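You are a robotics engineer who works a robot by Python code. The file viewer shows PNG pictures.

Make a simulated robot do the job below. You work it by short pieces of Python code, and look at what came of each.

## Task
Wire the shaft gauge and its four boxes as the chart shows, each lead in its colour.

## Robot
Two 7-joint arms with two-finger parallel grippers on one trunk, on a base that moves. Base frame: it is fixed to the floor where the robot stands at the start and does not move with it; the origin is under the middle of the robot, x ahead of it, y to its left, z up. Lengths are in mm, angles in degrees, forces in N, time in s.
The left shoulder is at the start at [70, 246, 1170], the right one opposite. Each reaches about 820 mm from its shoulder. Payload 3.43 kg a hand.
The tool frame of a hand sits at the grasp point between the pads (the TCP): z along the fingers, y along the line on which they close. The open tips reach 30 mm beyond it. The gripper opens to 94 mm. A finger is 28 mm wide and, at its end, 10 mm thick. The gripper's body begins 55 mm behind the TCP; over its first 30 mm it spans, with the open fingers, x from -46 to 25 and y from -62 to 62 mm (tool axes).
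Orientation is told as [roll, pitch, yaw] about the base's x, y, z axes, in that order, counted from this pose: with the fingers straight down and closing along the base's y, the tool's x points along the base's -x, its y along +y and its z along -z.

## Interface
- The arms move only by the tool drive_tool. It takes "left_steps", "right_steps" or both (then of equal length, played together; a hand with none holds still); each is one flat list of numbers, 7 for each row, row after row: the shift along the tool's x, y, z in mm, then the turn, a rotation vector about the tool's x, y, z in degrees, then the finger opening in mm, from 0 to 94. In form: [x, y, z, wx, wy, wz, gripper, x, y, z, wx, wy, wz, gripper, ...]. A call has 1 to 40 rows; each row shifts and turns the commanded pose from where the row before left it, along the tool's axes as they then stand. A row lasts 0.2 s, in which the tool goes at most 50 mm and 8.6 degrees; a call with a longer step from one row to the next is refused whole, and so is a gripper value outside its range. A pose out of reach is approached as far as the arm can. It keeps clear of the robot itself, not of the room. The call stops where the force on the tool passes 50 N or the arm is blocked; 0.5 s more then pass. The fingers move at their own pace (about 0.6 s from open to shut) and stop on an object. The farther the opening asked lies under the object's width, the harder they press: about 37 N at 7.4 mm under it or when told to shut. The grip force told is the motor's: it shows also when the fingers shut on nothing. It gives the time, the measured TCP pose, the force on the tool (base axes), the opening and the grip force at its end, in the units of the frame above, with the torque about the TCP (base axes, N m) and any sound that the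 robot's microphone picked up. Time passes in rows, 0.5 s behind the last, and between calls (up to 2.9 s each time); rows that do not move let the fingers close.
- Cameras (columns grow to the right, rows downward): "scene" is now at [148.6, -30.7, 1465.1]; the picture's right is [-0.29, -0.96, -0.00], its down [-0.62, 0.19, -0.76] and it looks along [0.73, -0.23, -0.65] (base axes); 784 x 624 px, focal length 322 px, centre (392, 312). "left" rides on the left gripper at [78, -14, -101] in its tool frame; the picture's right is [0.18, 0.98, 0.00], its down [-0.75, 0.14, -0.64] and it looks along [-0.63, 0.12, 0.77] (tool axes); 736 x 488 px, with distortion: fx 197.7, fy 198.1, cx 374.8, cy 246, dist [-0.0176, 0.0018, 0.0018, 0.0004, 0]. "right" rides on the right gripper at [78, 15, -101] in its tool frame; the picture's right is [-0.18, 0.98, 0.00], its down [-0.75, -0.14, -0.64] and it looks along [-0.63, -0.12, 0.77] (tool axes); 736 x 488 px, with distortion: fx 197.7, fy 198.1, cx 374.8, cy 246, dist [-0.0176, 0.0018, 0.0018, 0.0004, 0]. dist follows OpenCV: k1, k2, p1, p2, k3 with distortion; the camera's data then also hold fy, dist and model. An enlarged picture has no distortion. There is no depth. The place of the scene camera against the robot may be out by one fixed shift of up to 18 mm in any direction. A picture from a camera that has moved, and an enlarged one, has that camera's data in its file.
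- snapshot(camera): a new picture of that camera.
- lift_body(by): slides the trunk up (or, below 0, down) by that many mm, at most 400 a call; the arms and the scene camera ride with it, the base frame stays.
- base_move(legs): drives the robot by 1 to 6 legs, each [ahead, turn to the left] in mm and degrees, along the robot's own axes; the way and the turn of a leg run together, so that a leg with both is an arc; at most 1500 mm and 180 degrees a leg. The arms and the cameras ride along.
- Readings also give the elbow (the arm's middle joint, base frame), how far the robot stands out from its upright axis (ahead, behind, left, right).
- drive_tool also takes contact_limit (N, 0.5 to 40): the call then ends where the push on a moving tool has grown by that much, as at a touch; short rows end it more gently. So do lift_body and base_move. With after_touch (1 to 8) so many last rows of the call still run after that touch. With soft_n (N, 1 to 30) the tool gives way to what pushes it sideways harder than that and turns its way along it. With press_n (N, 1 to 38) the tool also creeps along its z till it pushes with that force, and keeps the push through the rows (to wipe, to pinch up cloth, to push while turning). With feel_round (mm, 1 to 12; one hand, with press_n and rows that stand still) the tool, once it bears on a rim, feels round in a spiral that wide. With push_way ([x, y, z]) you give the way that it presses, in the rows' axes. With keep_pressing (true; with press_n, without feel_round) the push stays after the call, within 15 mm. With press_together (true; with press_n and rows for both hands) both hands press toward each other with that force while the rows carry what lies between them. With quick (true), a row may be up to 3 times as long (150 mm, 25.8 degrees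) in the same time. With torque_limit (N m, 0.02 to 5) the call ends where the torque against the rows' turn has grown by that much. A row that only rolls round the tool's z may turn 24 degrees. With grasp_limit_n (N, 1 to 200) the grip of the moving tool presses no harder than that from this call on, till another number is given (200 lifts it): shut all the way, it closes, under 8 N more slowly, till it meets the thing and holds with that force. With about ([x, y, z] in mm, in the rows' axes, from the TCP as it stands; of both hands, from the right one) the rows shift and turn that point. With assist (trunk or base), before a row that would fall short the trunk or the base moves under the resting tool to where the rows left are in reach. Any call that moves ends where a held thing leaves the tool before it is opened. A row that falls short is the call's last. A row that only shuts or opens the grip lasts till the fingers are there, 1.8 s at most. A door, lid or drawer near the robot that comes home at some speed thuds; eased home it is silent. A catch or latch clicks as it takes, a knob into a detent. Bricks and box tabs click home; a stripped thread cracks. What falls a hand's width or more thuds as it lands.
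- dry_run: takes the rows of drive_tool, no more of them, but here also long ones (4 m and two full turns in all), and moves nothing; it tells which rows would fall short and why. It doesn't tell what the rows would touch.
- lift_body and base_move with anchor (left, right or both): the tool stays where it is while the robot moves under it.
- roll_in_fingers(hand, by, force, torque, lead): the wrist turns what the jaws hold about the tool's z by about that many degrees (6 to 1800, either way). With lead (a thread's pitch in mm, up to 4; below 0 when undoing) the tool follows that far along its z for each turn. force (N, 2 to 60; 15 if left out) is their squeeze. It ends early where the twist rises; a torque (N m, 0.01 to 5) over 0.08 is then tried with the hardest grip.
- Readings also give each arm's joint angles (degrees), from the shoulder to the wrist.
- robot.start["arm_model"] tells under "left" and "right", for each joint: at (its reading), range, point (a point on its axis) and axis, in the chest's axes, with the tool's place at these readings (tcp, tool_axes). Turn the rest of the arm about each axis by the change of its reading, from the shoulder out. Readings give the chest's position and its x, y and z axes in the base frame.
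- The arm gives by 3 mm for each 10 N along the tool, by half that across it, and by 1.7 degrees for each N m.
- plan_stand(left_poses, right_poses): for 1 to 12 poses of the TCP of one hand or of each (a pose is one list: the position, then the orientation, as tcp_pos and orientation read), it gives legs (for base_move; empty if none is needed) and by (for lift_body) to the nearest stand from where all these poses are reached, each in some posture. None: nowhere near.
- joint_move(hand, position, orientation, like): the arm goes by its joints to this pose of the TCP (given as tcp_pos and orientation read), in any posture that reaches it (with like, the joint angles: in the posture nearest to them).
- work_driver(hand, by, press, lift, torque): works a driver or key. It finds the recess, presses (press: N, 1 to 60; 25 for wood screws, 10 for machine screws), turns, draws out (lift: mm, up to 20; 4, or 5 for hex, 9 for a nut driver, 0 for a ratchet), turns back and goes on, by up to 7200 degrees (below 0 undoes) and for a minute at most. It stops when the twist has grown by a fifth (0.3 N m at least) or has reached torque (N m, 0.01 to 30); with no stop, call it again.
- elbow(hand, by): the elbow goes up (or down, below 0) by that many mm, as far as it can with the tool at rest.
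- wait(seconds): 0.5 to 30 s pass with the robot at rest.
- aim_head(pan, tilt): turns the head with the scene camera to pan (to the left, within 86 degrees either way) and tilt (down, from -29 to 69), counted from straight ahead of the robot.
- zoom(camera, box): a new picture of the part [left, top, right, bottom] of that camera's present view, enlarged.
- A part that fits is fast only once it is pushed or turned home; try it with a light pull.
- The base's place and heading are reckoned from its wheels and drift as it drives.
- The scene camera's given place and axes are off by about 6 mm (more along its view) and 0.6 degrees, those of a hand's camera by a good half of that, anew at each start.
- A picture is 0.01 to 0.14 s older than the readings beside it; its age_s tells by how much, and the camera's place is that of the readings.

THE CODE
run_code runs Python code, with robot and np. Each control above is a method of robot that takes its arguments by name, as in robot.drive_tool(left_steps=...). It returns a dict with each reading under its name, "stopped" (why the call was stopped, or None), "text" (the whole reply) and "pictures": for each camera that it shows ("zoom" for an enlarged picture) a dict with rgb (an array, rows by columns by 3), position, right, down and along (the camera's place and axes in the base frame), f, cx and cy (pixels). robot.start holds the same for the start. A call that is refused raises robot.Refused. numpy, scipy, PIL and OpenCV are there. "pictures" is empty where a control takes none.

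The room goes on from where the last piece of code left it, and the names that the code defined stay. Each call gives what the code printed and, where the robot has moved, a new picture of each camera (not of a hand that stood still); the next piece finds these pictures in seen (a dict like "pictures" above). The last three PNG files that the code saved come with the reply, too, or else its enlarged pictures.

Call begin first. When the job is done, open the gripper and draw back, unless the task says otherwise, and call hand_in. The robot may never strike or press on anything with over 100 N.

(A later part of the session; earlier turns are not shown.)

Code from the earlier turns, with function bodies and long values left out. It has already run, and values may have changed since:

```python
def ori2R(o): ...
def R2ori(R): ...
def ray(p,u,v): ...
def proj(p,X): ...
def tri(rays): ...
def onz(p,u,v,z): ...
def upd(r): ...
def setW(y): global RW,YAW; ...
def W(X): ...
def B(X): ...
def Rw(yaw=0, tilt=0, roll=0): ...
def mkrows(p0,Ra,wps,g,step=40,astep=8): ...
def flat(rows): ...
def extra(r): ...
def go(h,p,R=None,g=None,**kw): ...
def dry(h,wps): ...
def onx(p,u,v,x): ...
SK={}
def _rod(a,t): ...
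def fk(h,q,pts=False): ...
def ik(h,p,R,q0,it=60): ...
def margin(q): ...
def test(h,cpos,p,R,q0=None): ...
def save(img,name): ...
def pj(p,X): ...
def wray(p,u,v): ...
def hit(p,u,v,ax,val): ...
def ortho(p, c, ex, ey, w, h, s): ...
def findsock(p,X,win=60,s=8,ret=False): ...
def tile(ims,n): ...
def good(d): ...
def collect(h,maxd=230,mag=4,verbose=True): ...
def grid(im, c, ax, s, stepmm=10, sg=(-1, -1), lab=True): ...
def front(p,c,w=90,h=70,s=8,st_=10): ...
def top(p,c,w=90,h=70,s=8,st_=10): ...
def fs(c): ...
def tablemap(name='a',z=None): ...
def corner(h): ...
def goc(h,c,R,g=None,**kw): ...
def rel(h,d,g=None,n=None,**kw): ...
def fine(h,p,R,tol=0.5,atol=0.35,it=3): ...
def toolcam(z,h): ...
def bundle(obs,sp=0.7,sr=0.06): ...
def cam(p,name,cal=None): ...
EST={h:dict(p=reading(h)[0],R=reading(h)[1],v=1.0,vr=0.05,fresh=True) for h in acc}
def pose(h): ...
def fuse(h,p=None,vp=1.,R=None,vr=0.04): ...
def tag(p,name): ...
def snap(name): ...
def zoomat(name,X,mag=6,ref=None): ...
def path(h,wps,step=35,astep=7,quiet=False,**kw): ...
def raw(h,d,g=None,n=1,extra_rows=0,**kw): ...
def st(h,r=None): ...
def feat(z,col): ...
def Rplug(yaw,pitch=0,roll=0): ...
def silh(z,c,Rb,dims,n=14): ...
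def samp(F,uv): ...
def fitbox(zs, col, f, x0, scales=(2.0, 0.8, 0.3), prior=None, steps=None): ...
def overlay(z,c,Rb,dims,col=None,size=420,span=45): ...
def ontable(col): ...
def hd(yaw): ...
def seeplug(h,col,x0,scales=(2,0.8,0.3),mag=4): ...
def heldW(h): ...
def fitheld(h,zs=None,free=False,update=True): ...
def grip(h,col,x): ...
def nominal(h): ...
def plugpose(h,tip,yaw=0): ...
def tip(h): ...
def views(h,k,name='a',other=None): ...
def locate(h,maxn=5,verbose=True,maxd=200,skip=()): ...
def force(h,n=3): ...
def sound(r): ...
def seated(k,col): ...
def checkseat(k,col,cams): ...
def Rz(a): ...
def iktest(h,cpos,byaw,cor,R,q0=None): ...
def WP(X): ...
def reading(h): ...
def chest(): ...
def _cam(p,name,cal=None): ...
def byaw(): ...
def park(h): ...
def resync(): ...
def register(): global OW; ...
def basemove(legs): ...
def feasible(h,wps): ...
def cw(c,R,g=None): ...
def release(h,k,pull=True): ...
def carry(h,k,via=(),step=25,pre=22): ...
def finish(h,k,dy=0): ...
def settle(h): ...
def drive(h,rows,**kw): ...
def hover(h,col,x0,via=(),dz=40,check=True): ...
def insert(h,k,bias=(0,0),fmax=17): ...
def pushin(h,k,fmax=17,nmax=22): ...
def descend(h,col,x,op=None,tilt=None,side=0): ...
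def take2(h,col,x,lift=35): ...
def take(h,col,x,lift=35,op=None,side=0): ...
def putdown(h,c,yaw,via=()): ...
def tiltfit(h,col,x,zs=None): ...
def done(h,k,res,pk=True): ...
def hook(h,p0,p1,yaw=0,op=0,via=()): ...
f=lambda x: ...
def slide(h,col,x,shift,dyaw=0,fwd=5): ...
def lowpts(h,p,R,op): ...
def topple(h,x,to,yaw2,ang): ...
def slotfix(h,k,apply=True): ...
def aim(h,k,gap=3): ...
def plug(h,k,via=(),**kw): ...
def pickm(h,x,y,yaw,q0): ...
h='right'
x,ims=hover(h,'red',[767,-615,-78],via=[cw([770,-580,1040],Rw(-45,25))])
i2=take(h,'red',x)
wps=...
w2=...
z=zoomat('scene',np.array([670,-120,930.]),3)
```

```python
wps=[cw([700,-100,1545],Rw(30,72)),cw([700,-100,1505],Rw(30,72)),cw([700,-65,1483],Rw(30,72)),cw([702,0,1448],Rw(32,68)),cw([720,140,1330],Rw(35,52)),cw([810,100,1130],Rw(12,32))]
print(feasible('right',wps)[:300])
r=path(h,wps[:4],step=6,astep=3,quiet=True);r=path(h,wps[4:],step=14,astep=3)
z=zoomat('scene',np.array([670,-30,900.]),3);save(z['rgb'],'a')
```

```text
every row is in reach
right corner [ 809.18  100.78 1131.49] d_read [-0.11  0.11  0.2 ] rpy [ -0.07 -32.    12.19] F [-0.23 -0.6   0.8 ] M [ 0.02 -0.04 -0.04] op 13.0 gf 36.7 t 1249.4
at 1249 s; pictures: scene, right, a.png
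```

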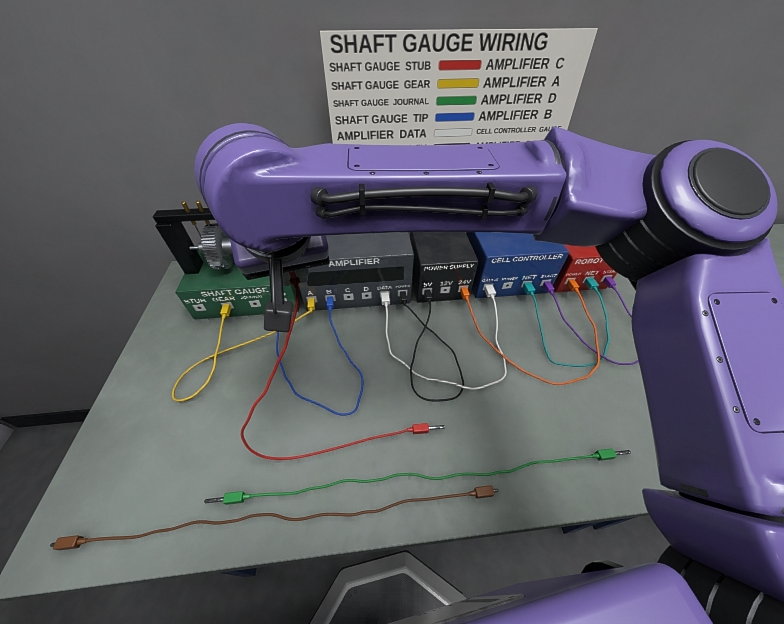

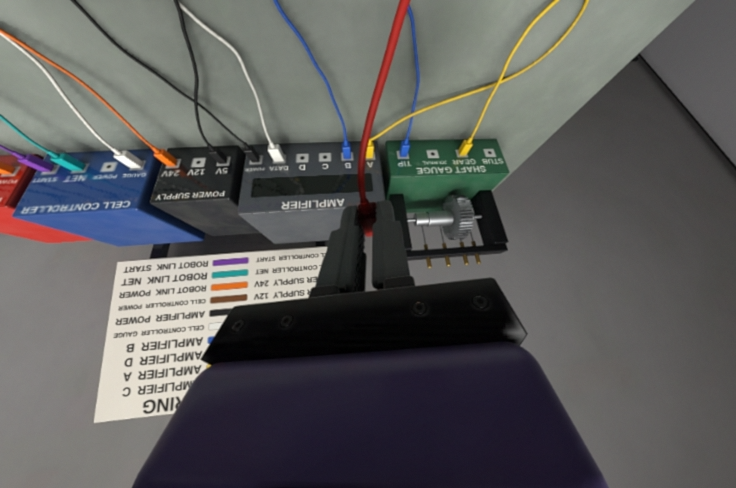

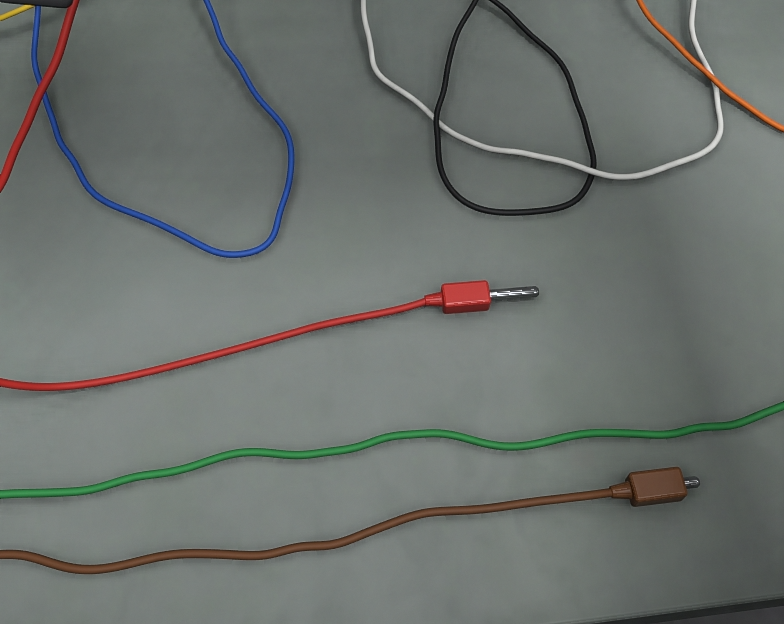

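```python
k='C'
if carry(h,k,[cw([870,45,1000],Rw(0,25))]):
    im=aim(h,k);ims=[im]+fitheld(h,update=False);locate(h);print(tip(h)-SK[k]);save(tile(ims,3),'c')
```

```text
right corner [907.98  44.43 919.9 ] d_read [-1.17  1.32 -0.47] rpy [  0. -25.  -0.] F [-0.34  0.42 -0.3 ] M [ 0.   -0.01  0.  ] op 13.0 gf 36.8 t 1253.0
no sockets
slot [ 0.    0.95 -0.41] 12.2 0.5
tip-sock [-8.81 -0.12  0.72]
slot [ 0.    1.12 -0.38] 13.2 3.1
tip-sock [-5.07 -1.23  0.64]
slot [0.   0.78 1.56] 12.9 5.9
tip-sock [-2.95 -1.05 -1.77]
slot [ 0.    0.86 -0.06] 13.1 8.9
tip-sock [-3.09 -0.78  0.22]
slot [ 0.    0.77 -0.14] 13.6 9.4
tip-sock [-3.   -0.77  0.14]
held fit [ 1.14  0.31 -0.05  0.26 -0.95 -0.56] score 0.16 centre in tool [-2.05  0.31 28.01]
no sockets
[-3.  0. -0.]
at 1258 s; pictures: scene, right, c.png
```

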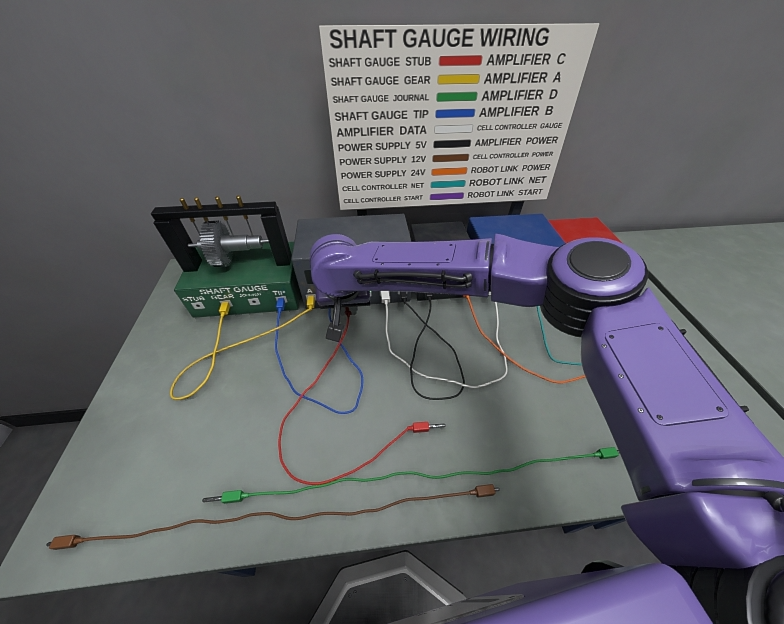

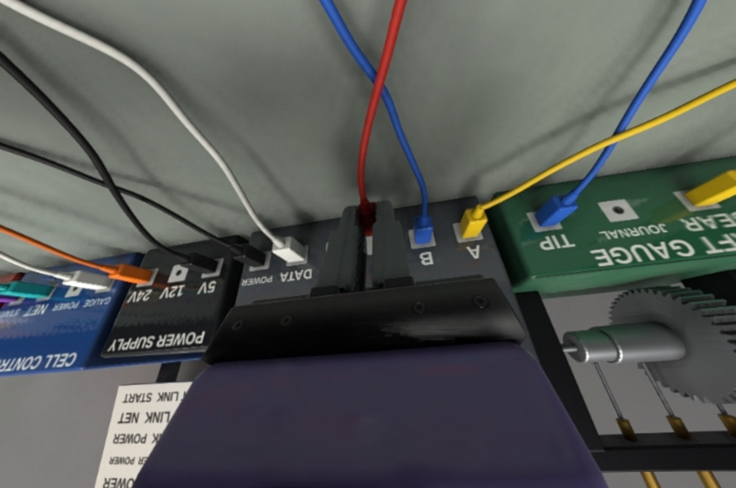

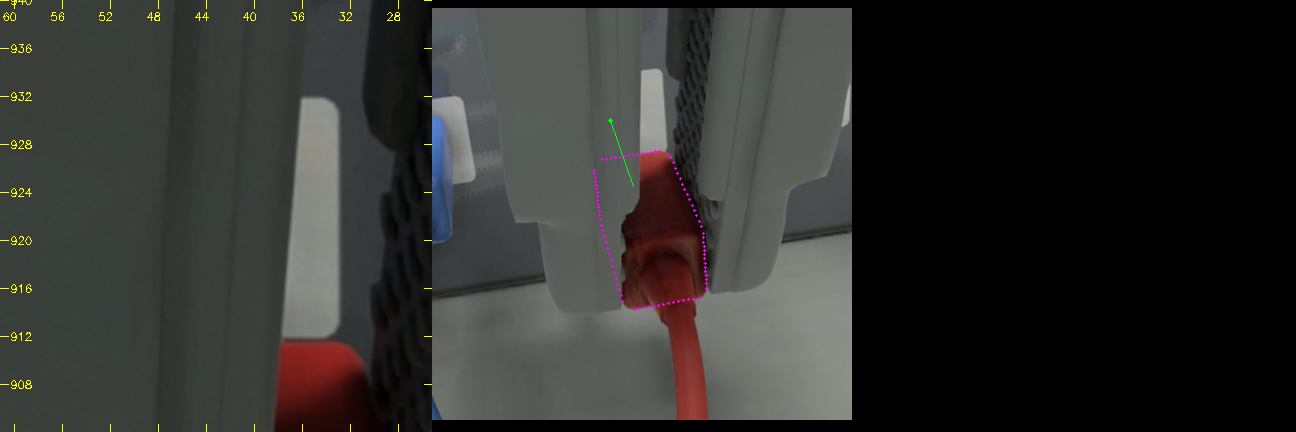

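```python
st(h);im=slotfix(h,k,apply=False)
ims=[im]+[front(zoomat(h,SK[n],5),SK[n],36,36,12,4) for n in('B','A','DATA')];print({n:SK[n] for n in('C','B','A','DATA')})
save(tile(ims,4),'c')
```

```text
right corner [928.07  43.19 915.34] d_read [-0.02  1.06  0.89] rpy [  0. -25.  -0.] F [-0.22  0.04 -0.7 ] M [0.03 0.01 0.02] op 13.0 gf 36.8 t 1258.4
slot [ 0.  -0.4 -1.1] 11.8 14.1
{'C': array([984.8 ,  43.19, 922.04]), 'B': array([984.71,  84.78, 922.04]), 'A': array([984.69, 126.32, 922.05]), 'DATA': array([984.87, -40.08, 922.  ])}
at 1258 s; pictures: c.png
```

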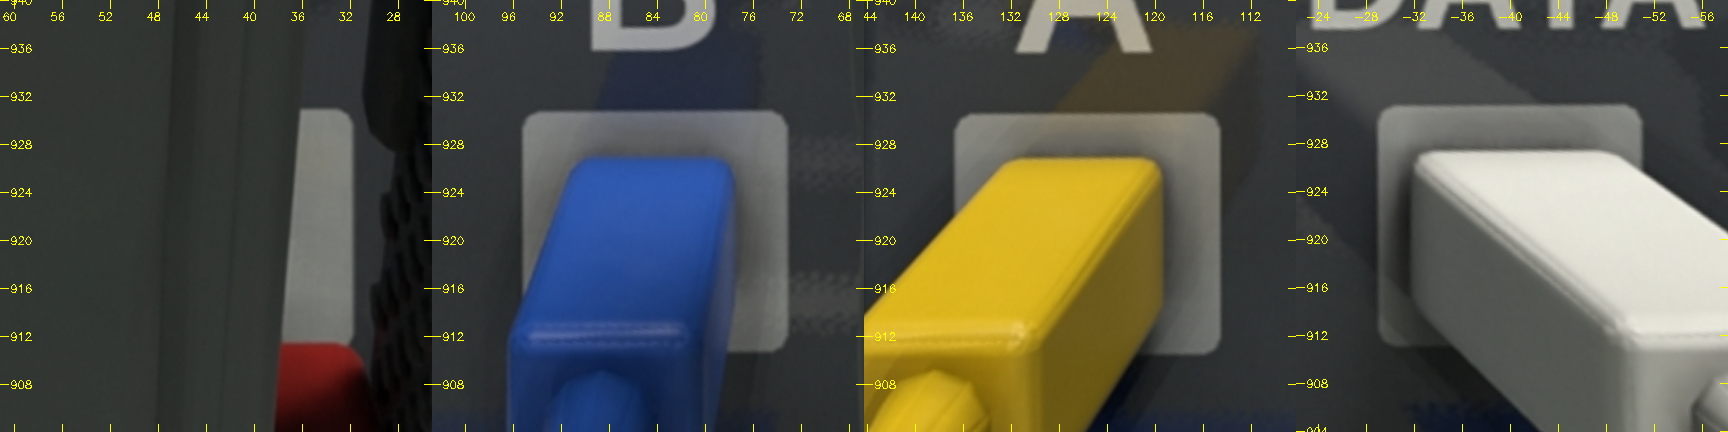

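```python
slotfix(h,k);res=insert(h,k);print(res);done(h,k,res)
if res=='home': tablemap()
```

```text
slot [ 0.  -0.4 -1.1] 12.2 14.4
   [ 0.5  0.2 -0. ] [-0.6 -0.1  0.1] [ 0.01  0.03 -0.04]
   [ 2.   0.2 -0. ] [-0.9 -0.4  0.6] [-0.07 -0.04 -0.02]
   [ 3.5  0.2 -0. ] [-0.7 -0.5  0.3] [-0.04 -0.03 -0.02]
   [ 5.   0.2 -0. ] [-0.2  0.1  0.2] [ 0.   -0.01  0.01]
   [ 9.5  0.2 -0. ] [-2.4 -2.1  0.9] [-0.06  0.05 -0.15]
   [14.  -0.3 -0. ] [-2.9 -1.1  0.2] [-0.02  0.03 -0.05]
   [18.5 -0.3 -0. ] [-4.5  0.2  0.3] [0.01 0.09 0.02]
   [23.  -0.3 -0. ] [-10.7  -0.8   0. ] [ 0.02  0.25 -0.03]
   [24.5 -0.3 -0. ] [-8.4  0.6  0.2] [0.03 0.18 0.07]
   [26.  -0.3 -0. ] [-8.3  1.1  0.2] [-0.    0.17  0.05]
   [27.5 -0.3 -0. ] [-8.6 -0.2  0.2] [ 0.    0.2  -0.02]
   [29.  -0.3 -0. ] [-8.1 -0.1  0.2] [ 0.03  0.19 -0.05]
   [30.5 -0.3 -0. ] [-8.5  0.6  0.1] [0.01 0.19 0.04]
   >> heard: snap
   [32.  -0.3 -0. ] [-9.3 -1.4  1.3] [-0.05  0.14 -0.04]
   [33.5 -0.6  0.3] [-14.7  -2.3  -0.4] [-0.07  0.26 -0.07]
   [35.  -1.2  0.3] [-17.1  -3.   -0.1] [-0.06  0.27 -0.08]
snap True unloaded depth 28.5 of 28.5
home
pull [ 3.96  4.06 -2.24] 24.588482406616777
right corner [912.67  42.54 958.31] d_read [ 1.66  0.34 -0.48] rpy [  0. -25.  -0.] F [ 0.25 -0.13  0.7 ] M [-0.02  0.02 -0.01] op 19.9 gf 0.1 t 1288.0
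locate right [ 0.01 -0.1   0.06 -0.05 -0.   -0.01] ['D'] maxres 0.00
seat C red [ 0.08 -0.21  0.03 -0.17] score 0.24
seat C red [ 0.86  0.25  0.02 -0.59] score 0.36
at 1293 s; pictures: scene, right, b.png, a.png
```

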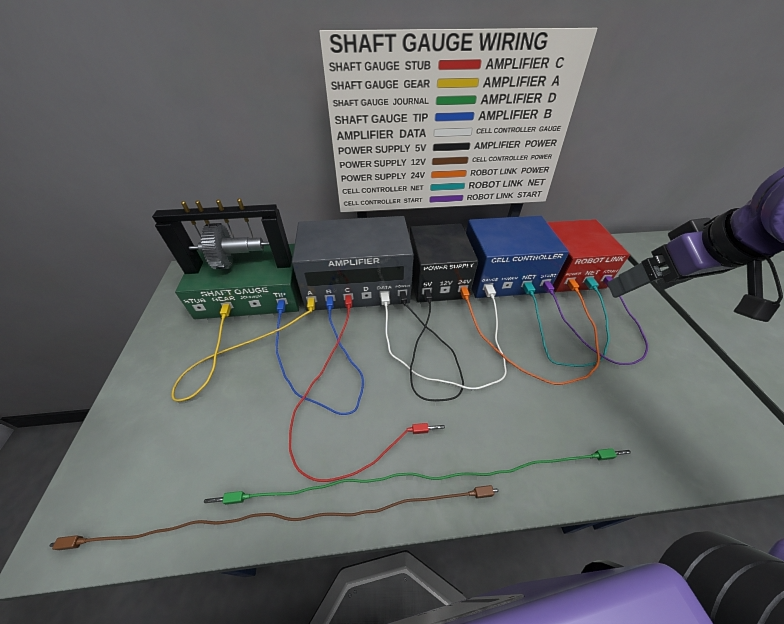

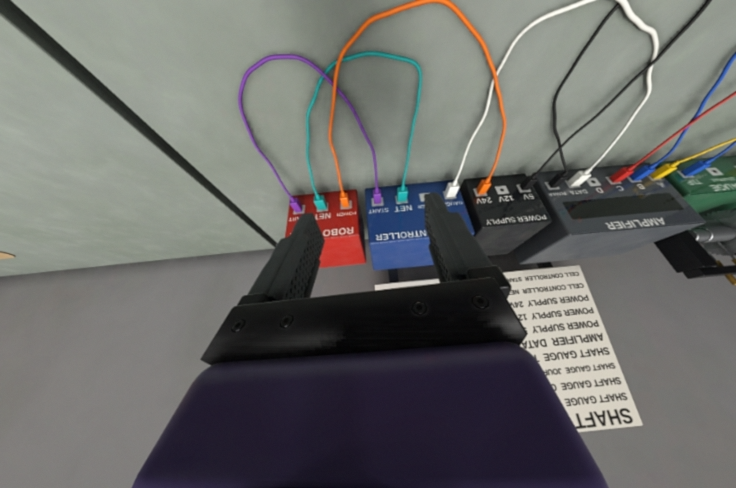

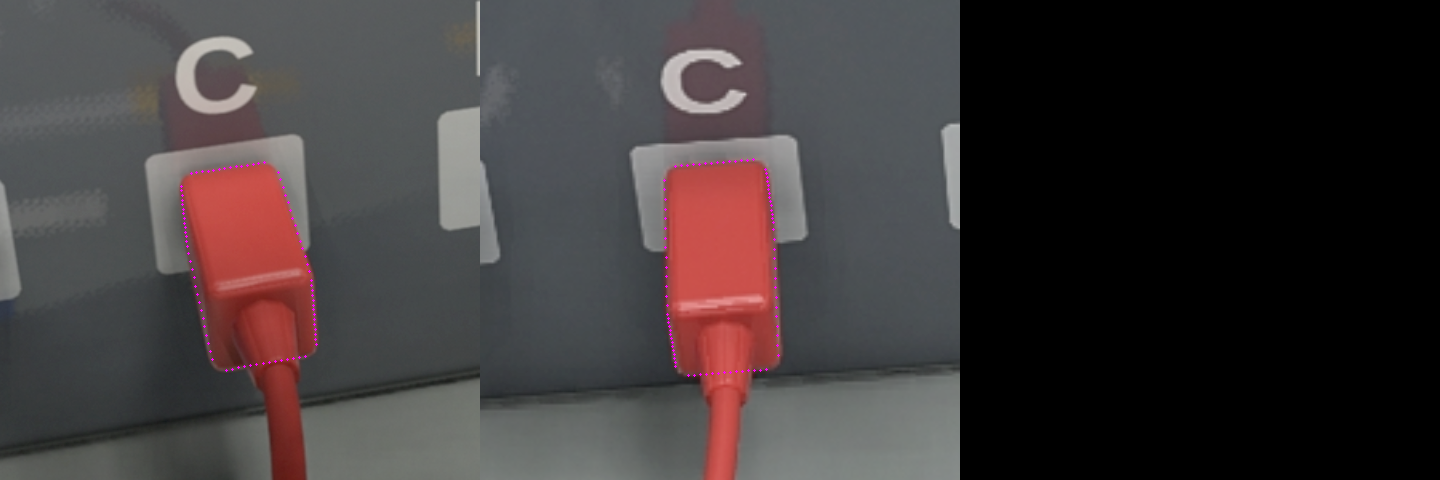

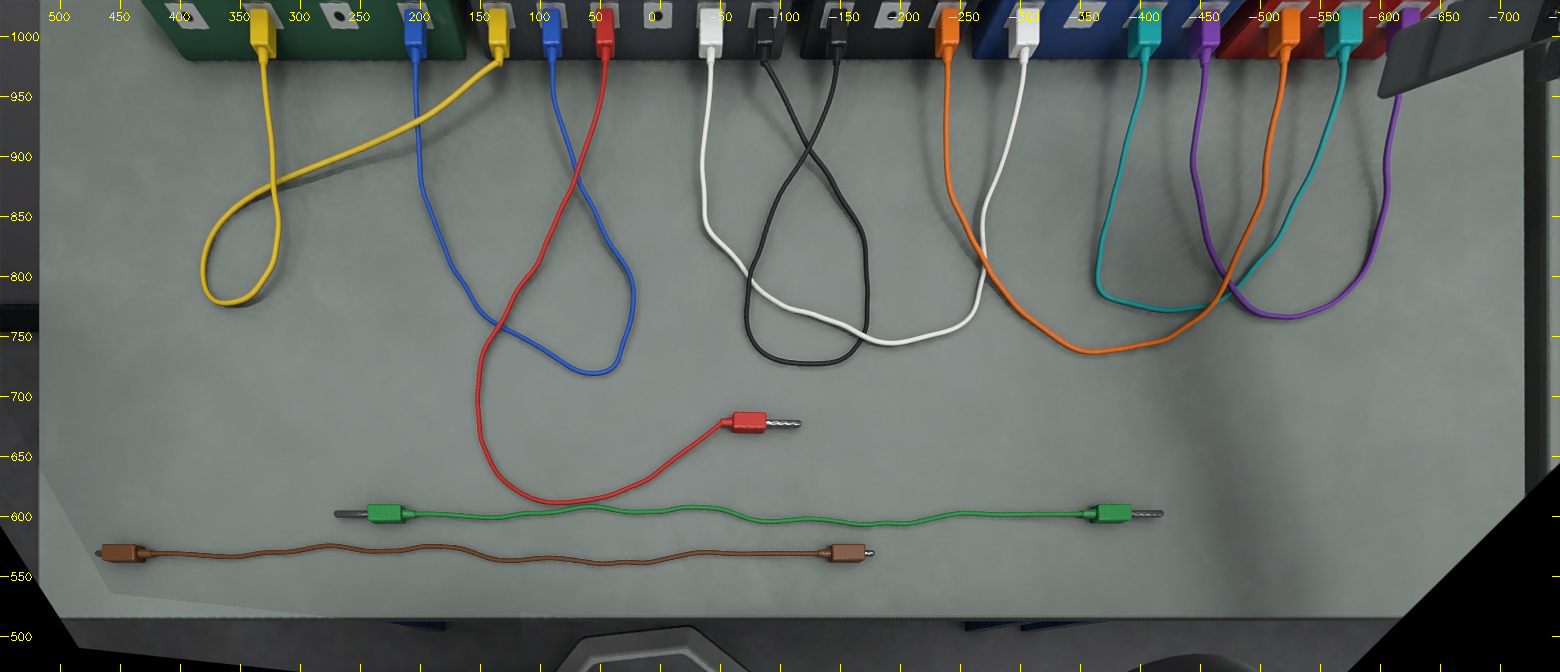

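```python
h='left'
x,ims=hover(h,'red',[677,-73,-92],via=[cw([740,330,1100],Rw(-35,25),30),cw([700,60,1050],Rw(-80,25))])
if x is not None: save(tile(ims,3),'b')
```

```text
plug scene red [678.19 -74.28 -91.21] score 0.38
left corner [678.43 -52.39 923.19] d_read [-0.53  0.51  0.74] rpy [  0.   -25.   -91.21] F [-0.13 -0.25 -0.8 ] M [-0.    0.01 -0.03] op 25.3 gf 0.1 t 1298.8
q [111.7, 12.6, 64.6, 111.2, -59.1, -45.9, 1.8]
no sockets
plug left red [677.3  -75.11 -90.82] score 0.28
at 1299 s; pictures: scene, left, b.png
```

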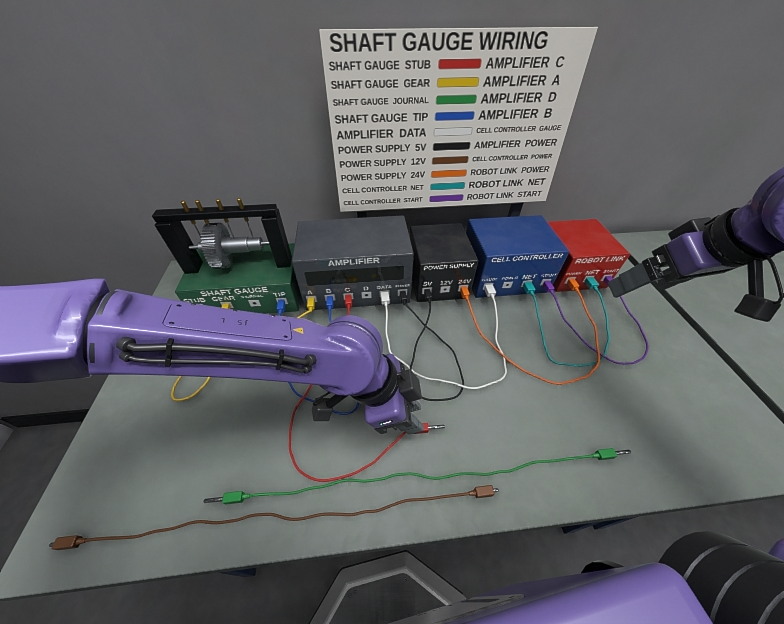

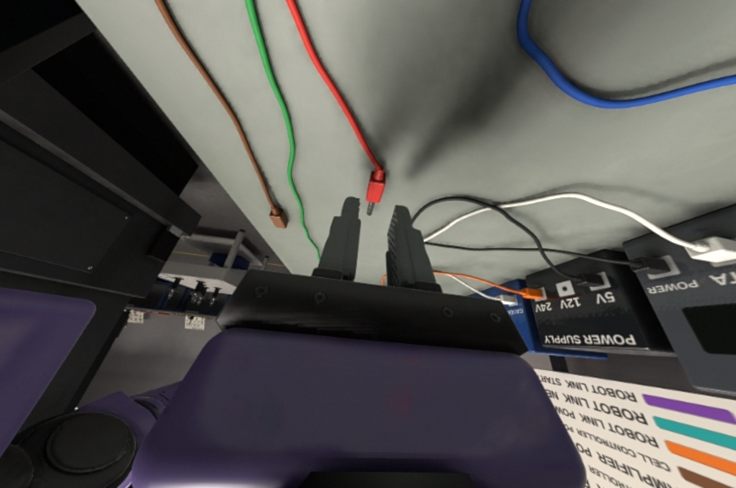

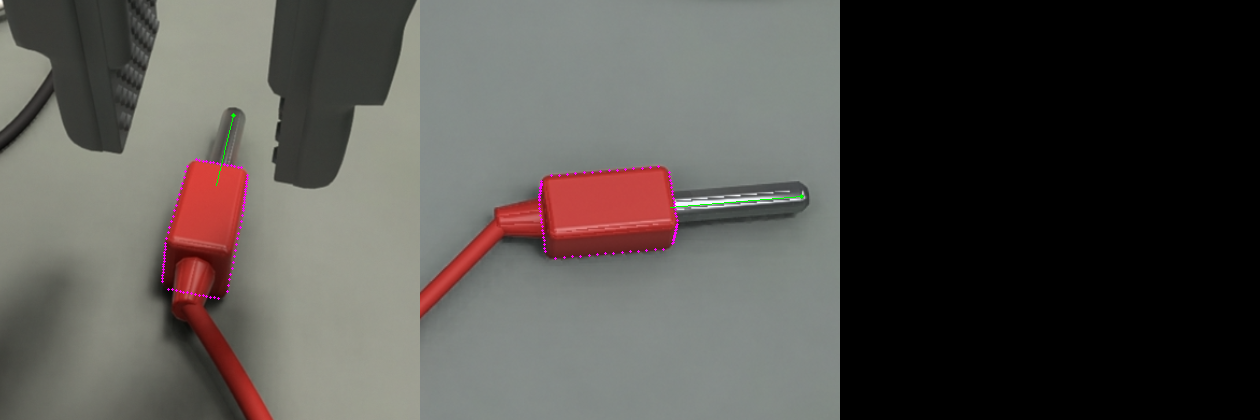

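```python
i2=take(h,'red',x)
if i2:
    save(tile(i2,3),'b');k='STUB'
    if carry(h,k,[cw([685,-40,1020],Rw(-80,25)),cw([720,60,1220],Rw(-50,32)),cw([760,230,1230],Rw(-15,32)),cw([830,371,1140],Rw(0,28)),cw([870,371,1000],Rw(0,25))]):
        im=aim(h,k);ims=[im]+fitheld(h,update=False);ims.append(front(zoomat(h,SK['GEAR'],5),SK['GEAR'],36,36,12,4));print(SK['GEAR'],SK[k]);save(tile(ims,3),'c')
```

```text
no sockets
left corner [677.6  -61.44 882.4 ] d_read [ 0.47 -0.34 -1.77] rpy [ -0.04 -24.99 -90.73] F [-0.53  0.67  1.  ] M [0.02 0.02 0.02] op 22.9 gf 0.0 t 1304.2
plug left red [677.23 -74.71 -91.01] score 0.28
shift since hover [-0.08  0.4  -0.19]
left corner [677.6  -61.44 882.4 ] d_read [ 0.53 -0.53 -1.77] rpy [ -0.04 -24.99 -90.73] F [-0.13 -0.25  0.7 ] M [ 0.01 -0.03  0.  ] op 13.0 gf 37.1 t 1305.2
left corner [677.64 -61.49 917.24] d_read [ 0.24 -0.35 -1.11] rpy [ -0.04 -24.99 -90.73] F [ 0.54 -0.04 -0.2 ] M [0.   0.02 0.  ] op 13.0 gf 37.6 t 1306.4
held fit [-0.04 -0.11 -0.02 -0.11 -0.39  0.12] score 0.19 centre in tool [-2.95 -0.15 27.87]
left corner [907.23 370.98 921.7 ] d_read [ 0.23 -0.24  1.43] rpy [ -0. -25.   0.] F [ 0.47 -0.17  0.4 ] M [ 0.03 -0.01  0.01] op 13.0 gf 37.6 t 1315.9
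slot [ 0.    0.28 -0.28] 17.7 16.1
tip-sock [-10.61  -1.06   1.  ]
slot [0.   0.28 0.97] 17.2 15.7
tip-sock [-4.95 -0.24 -1.02]
slot [0.   0.03 0.46] 17.3 17.3
tip-sock [-3.01 -0.02 -0.47]
held fit [ 0.08 -0.14 -0.02 -0.18 -0.37  1.04] score 0.19 centre in tool [-2.92 -0.14 27.89]
[984.51 311.51 922.05] [984.47 371.28 922.06]
at 1319 s; pictures: scene, left, b.png, c.png
```

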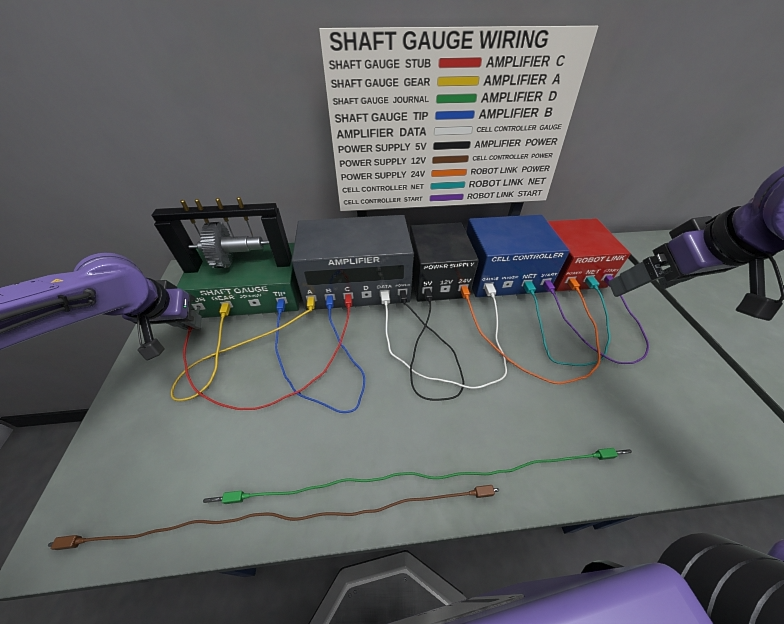

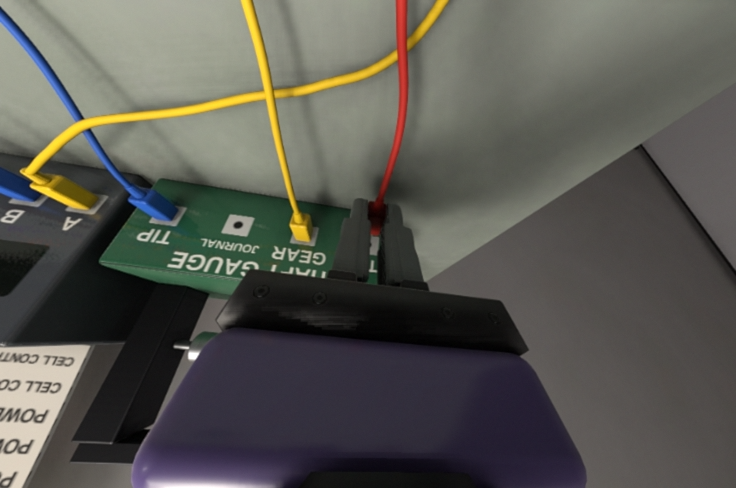

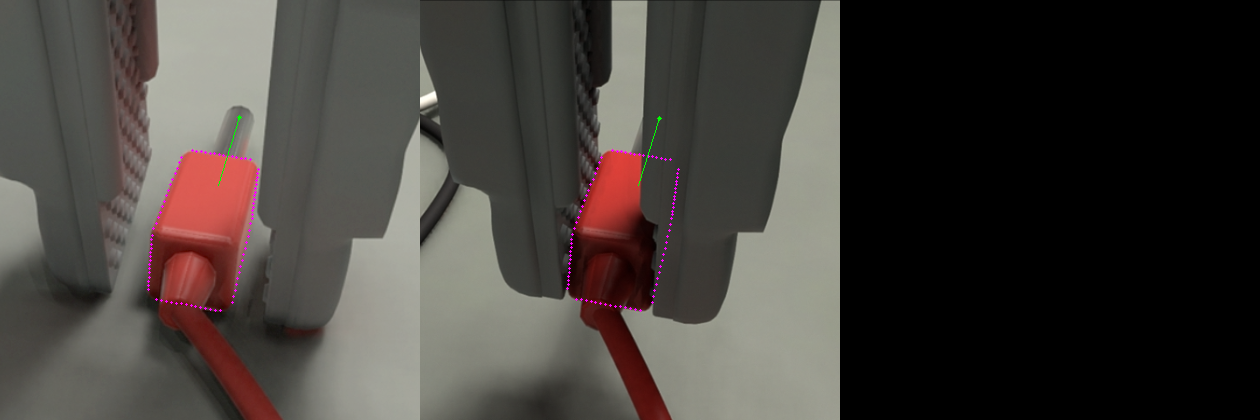

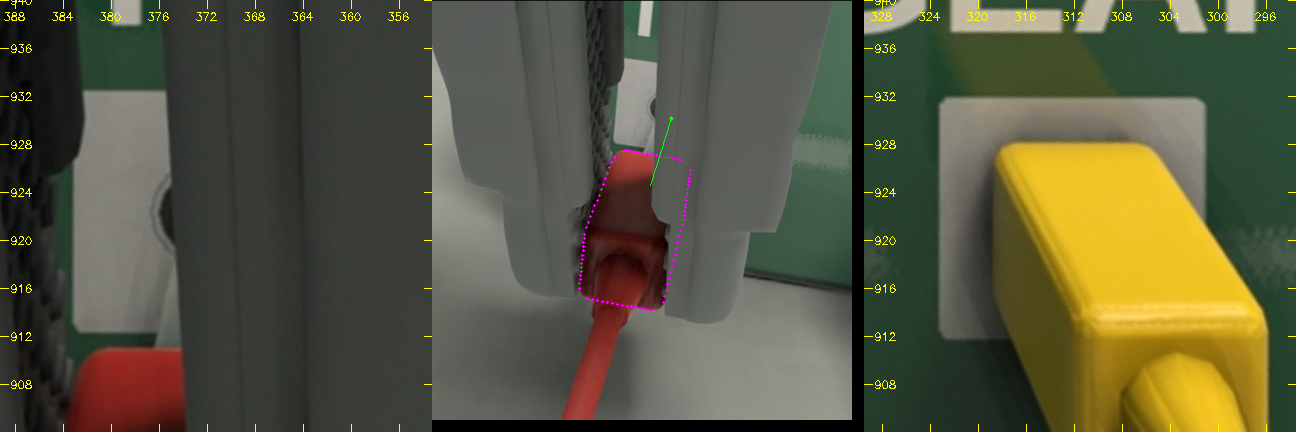

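```python
EST[h]['p'][1]-=0.72
res=insert(h,k);print(res);done(h,k,res)
if res=='home': tablemap()
```

```text
[ 0.5 -0.1 -0. ] [-1.6  0.3 -0.1] [0.03 0.03 0.04]
   [ 2.  -0.1 -0. ] [-1.   2.9 -1.5] [0.06 0.12 0.11]
   [ 3.5  0.7 -0.4] [-1.2  1.9 -1.2] [0.09 0.06 0.18]
   [ 5.   1.2 -0.7] [-0.5  2.9 -0.6] [0.05 0.03 0.13]
   [ 9.5  1.9 -0.7] [-3.5  1.4  0.1] [0.02 0.08 0.07]
   [14.   2.2 -0.7] [-2.7  1.6  0.4] [0.03 0.08 0.07]
   [18.5  2.6 -0.7] [-7.2 -0.6 -1.5] [ 0.01  0.24 -0.03]
   [23.   2.6 -1.1] [-8.1  2.4  1.5] [0.04 0.13 0.13]
   [24.5  3.2 -0.7] [-8.   0.6  0.3] [0.03 0.17 0.05]
   [26.   3.2 -0.7] [-8.3 -0.5  0.1] [-0.03  0.15  0.01]
   [27.5  3.2 -0.7] [-7.8 -1.2  0. ] [-0.05  0.22 -0.05]
   [29.   3.  -0.7] [-8.4 -2.  -0.5] [-0.04  0.2  -0.06]
   >> heard: snap
   [30.5  2.4 -0.7] [-8.  -0.2 -0.9] [-0.04  0.22  0.02]
   [32.   2.4 -0.7] [-12.1  -0.   -0.4] [-0.    0.3   0.03]
   [33.5  2.4 -0.7] [-14.    0.1  -1.9] [0.02 0.36 0.05]
   [35.   2.4 -1.2] [-19.    0.4  -0.6] [0.01 0.41 0.1 ]
snap True unloaded depth 27.8 of 28.5
home
pull [2.59 0.3  0.54] 24.87314923080953
left corner [910.73 373.37 957.28] d_read [ 0.89 -0.48  0.86] rpy [ -0. -25.   0.] F [-0.35  0.1  -0.5 ] M [0.   0.   0.02] op 19.7 gf 0.1 t 1348.1
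locate left [-0.07 -0.46  0.29 -0.28 -0.02 -0.03] ['JOURNAL'] maxres 0.01
seat STUB red [-1.28  0.45  0.01 -0.67] score 0.30
seat STUB red [ 0.61  0.26  0.21 -1.42] score 0.39
at 1352 s; pictures: scene, left, b.png, a.png
```

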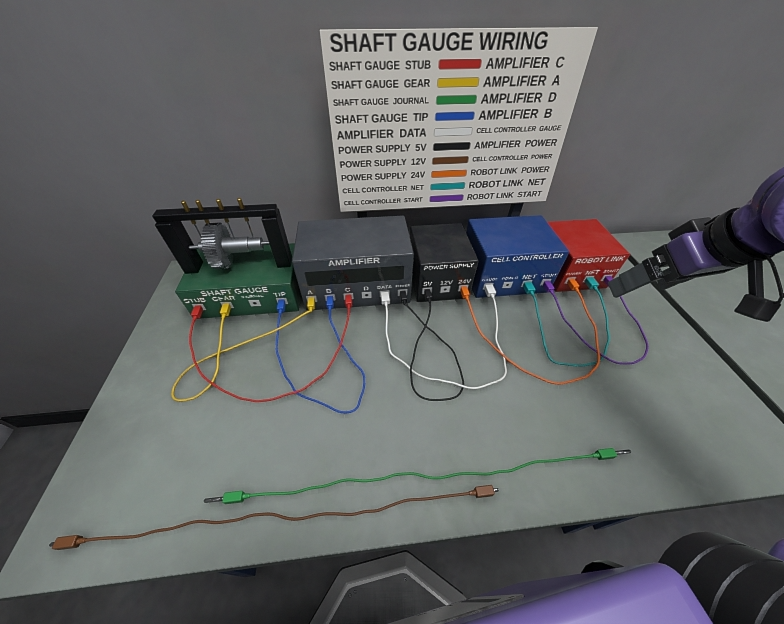

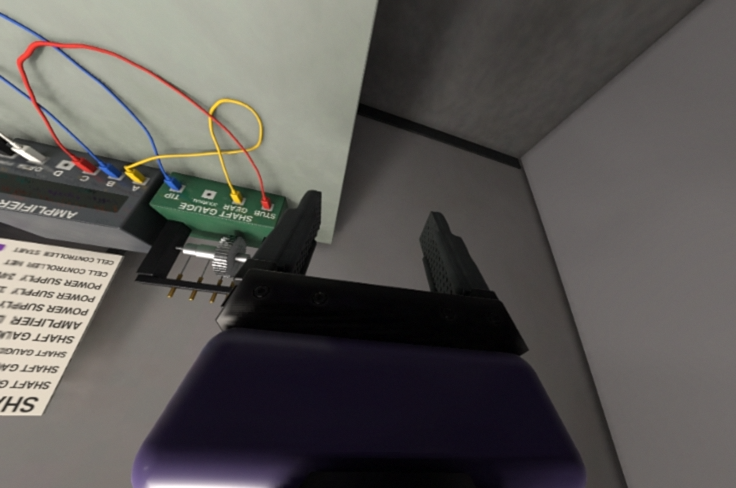

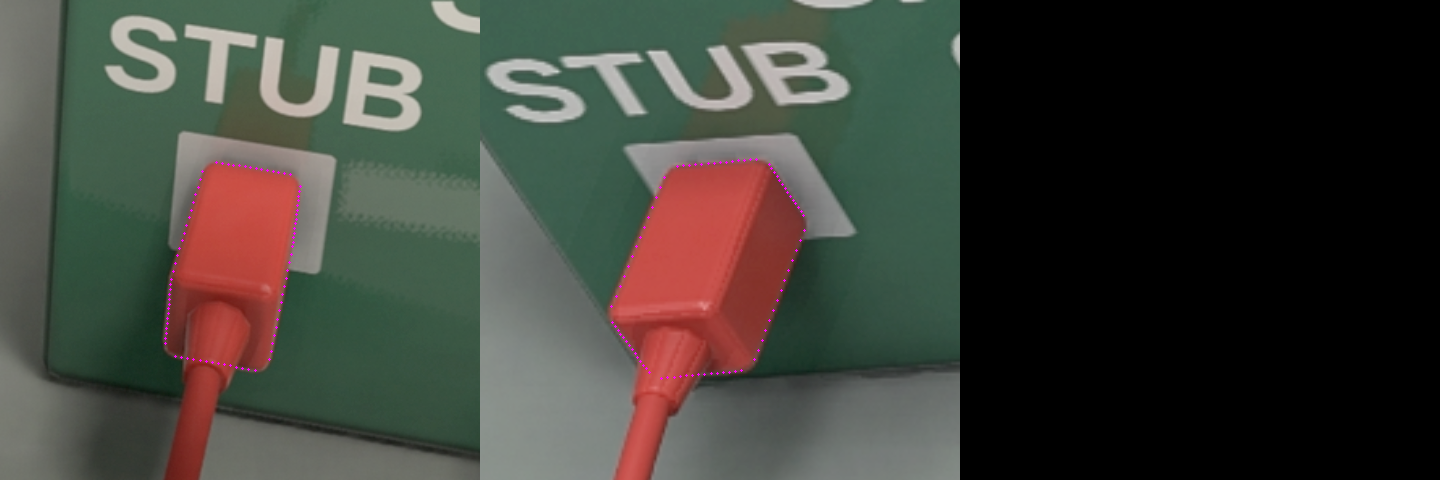

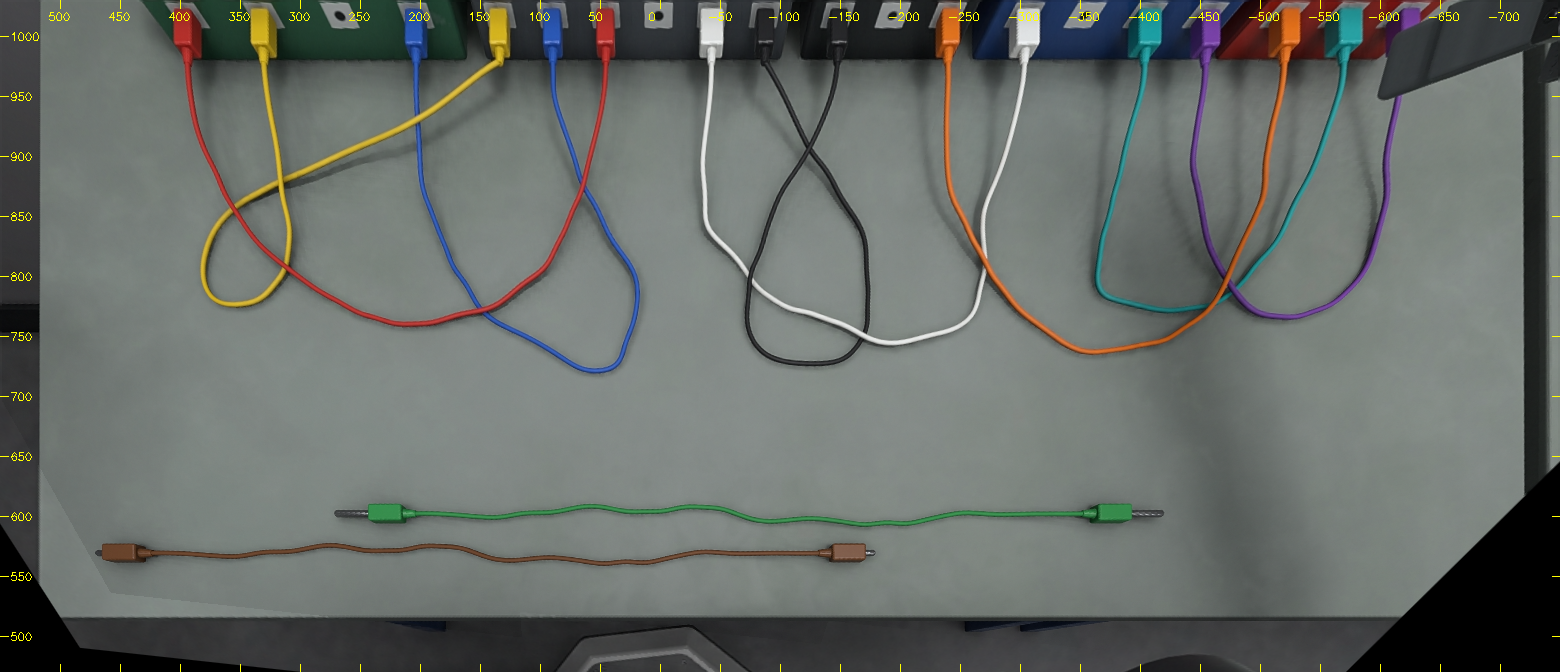

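```python
h='right'
x,ims=hover(h,'green',[602,229,90],via=[cw([760,-200,1090],Rw(35,25),30),cw([650,120,1040],Rw(80,25))])
if x is not None: save(tile(ims,3),'b')
```

```text
plug scene green [602.29 227.82  90.16] score 0.30
right corner [602.27 205.5  922.63] d_read [-0.2  -1.61 -0.7 ] rpy [ -0.   -25.    90.16] F [ 0.09 -0.29  0.7 ] M [ 0.    0.02 -0.01] op 25.0 gf 0.1 t 1357.8
q [96.7, 5.7, 78.6, 111.8, -81.2, -63.9, 43.0]
no sockets
plug right green [600.39 229.37  89.7 ] score 0.27
at 1358 s; pictures: scene, right, b.png
```

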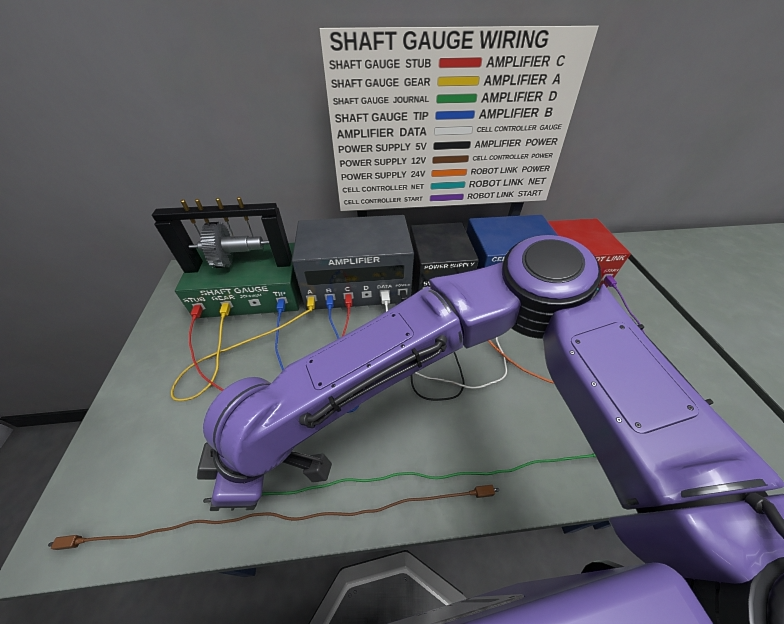

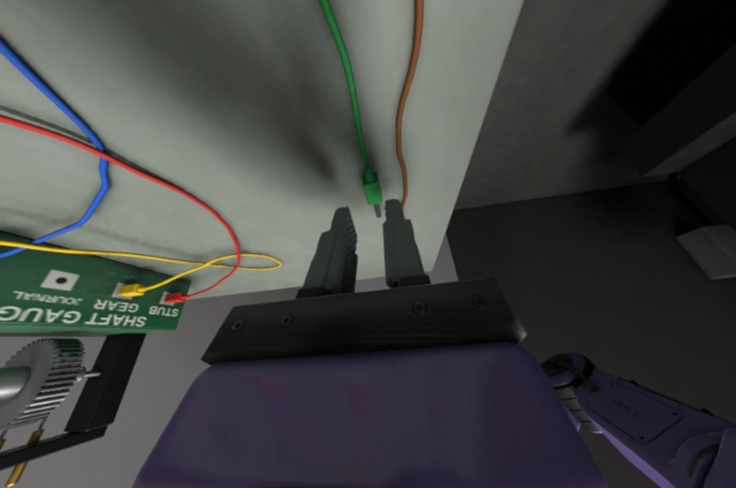

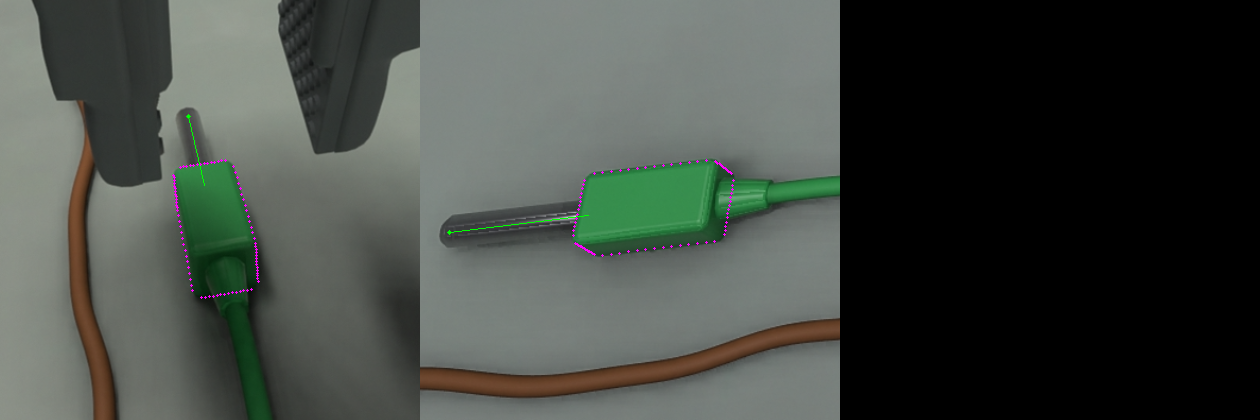

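```python
i2=take(h,'green',x)
if i2: save(tile(i2,3),'b')
wps=[cw([630,185,1000],Rw(85,25)),cw([680,90,1200],Rw(65,42)),cw([700,-60,1380],Rw(42,62)),cw([700,-200,1470],Rw(25,70)),cw([700,-220,1545],Rw(25,72)),cw([700,-100,1545],Rw(30,72))]
w2=[cw([700,-100,1505],Rw(30,72)),cw([700,-65,1483],Rw(30,72)),cw([702,0,1448],Rw(32,68)),cw([720,130,1330],Rw(35,52)),cw([810,70,1130],Rw(12,32))]
print(feasible('right',wps+w2)[:400])
```

```text
no sockets
right corner [600.11 215.91 882.66] d_read [-2.22  0.18  0.07] rpy [  0.04 -24.96  89.65] F [-0.2  -0.38  0.1 ] M [ 0.02 -0.05  0.01] op 23.2 gf 0.0 t 1363.6
plug right green [601.11 228.06  90.14] score 0.28
shift since hover [ 0.72 -1.32  0.44]
right corner [600.11 215.91 882.66] d_read [-2.18  0.4   0.07] rpy [  0.04 -24.96  89.65] F [ 0.47 -0.17  0.2 ] M [-0.    0.01  0.02] op 12.8 gf 36.6 t 1364.6
right corner [600.21 215.89 917.7 ] d_read [ 0.63 -0.13  0.23] rpy [  0.04 -24.96  89.65] F [-0.35  0.1  -0.2 ] M [-0.02 -0.02  0.01] op 12.8 gf 36.9 t 1365.8
held fit [ 0.89 -0.26  0.04  0.46 -0.15  0.25] score 0.19 centre in tool [-2.4  -0.03 28.16]
every row is in reach
at 1366 s; pictures: scene, right, b.png
```

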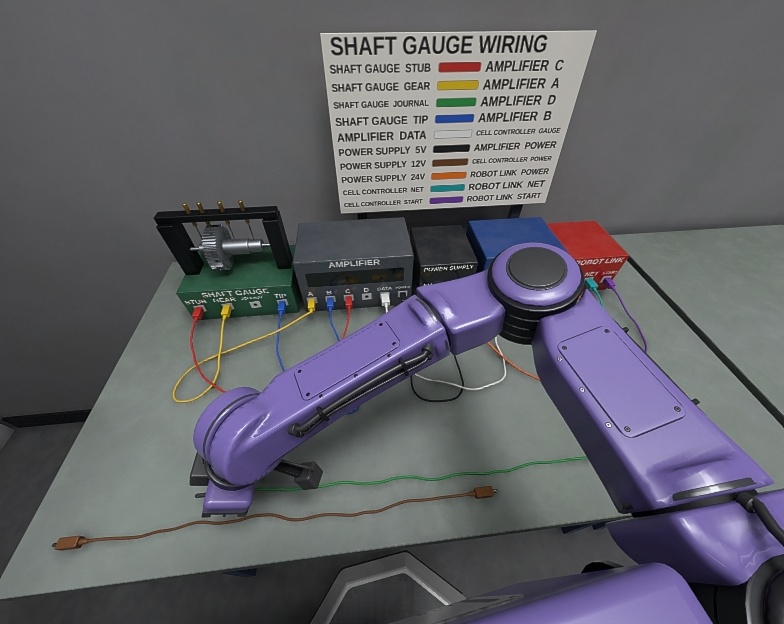

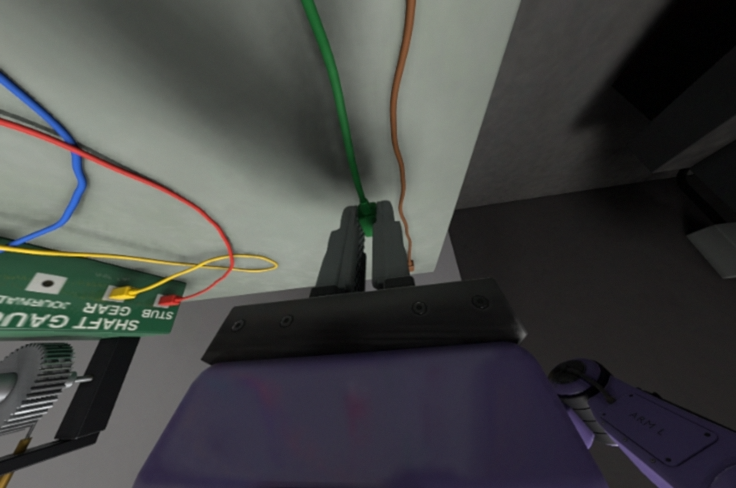

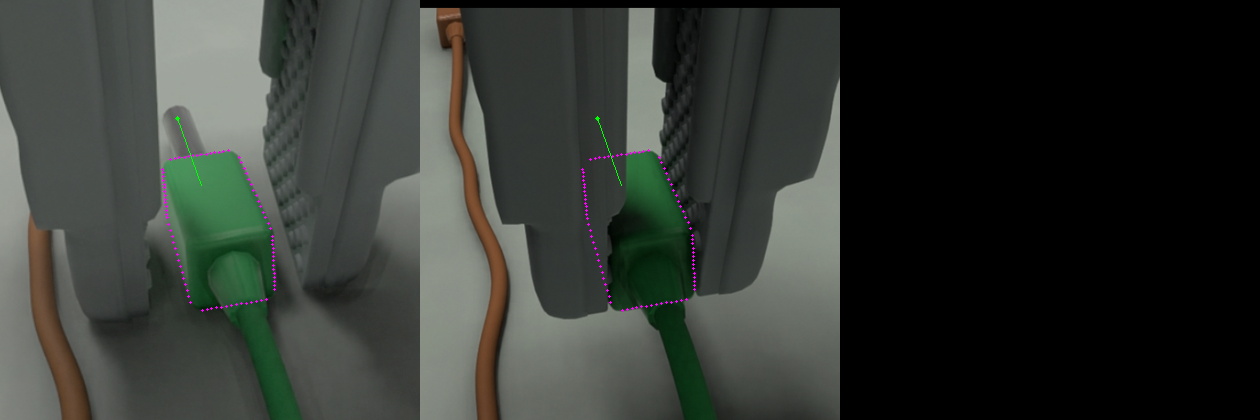

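```python
path(h,wps[:3],step=20,astep=4,quiet=True);path(h,wps[3:4],step=10,quiet=True);path(h,wps[4:],step=5,quiet=True);upd(robot.wait(seconds=4));st(h)
z=zoomat('scene',np.array([670,-120,930.]),3);save(z['rgb'],'a')
```

```text
right corner [ 699.94 -100.45 1545.14] d_read [ 0.07 -0.13  0.27] rpy [  0.36 -71.96  29.81] F [-0.49 -0.78 -1.  ] M [0.   0.03 0.03] op 12.8 gf 37.3 t 1388.9
at 1389 s; pictures: scene, right, a.png
```

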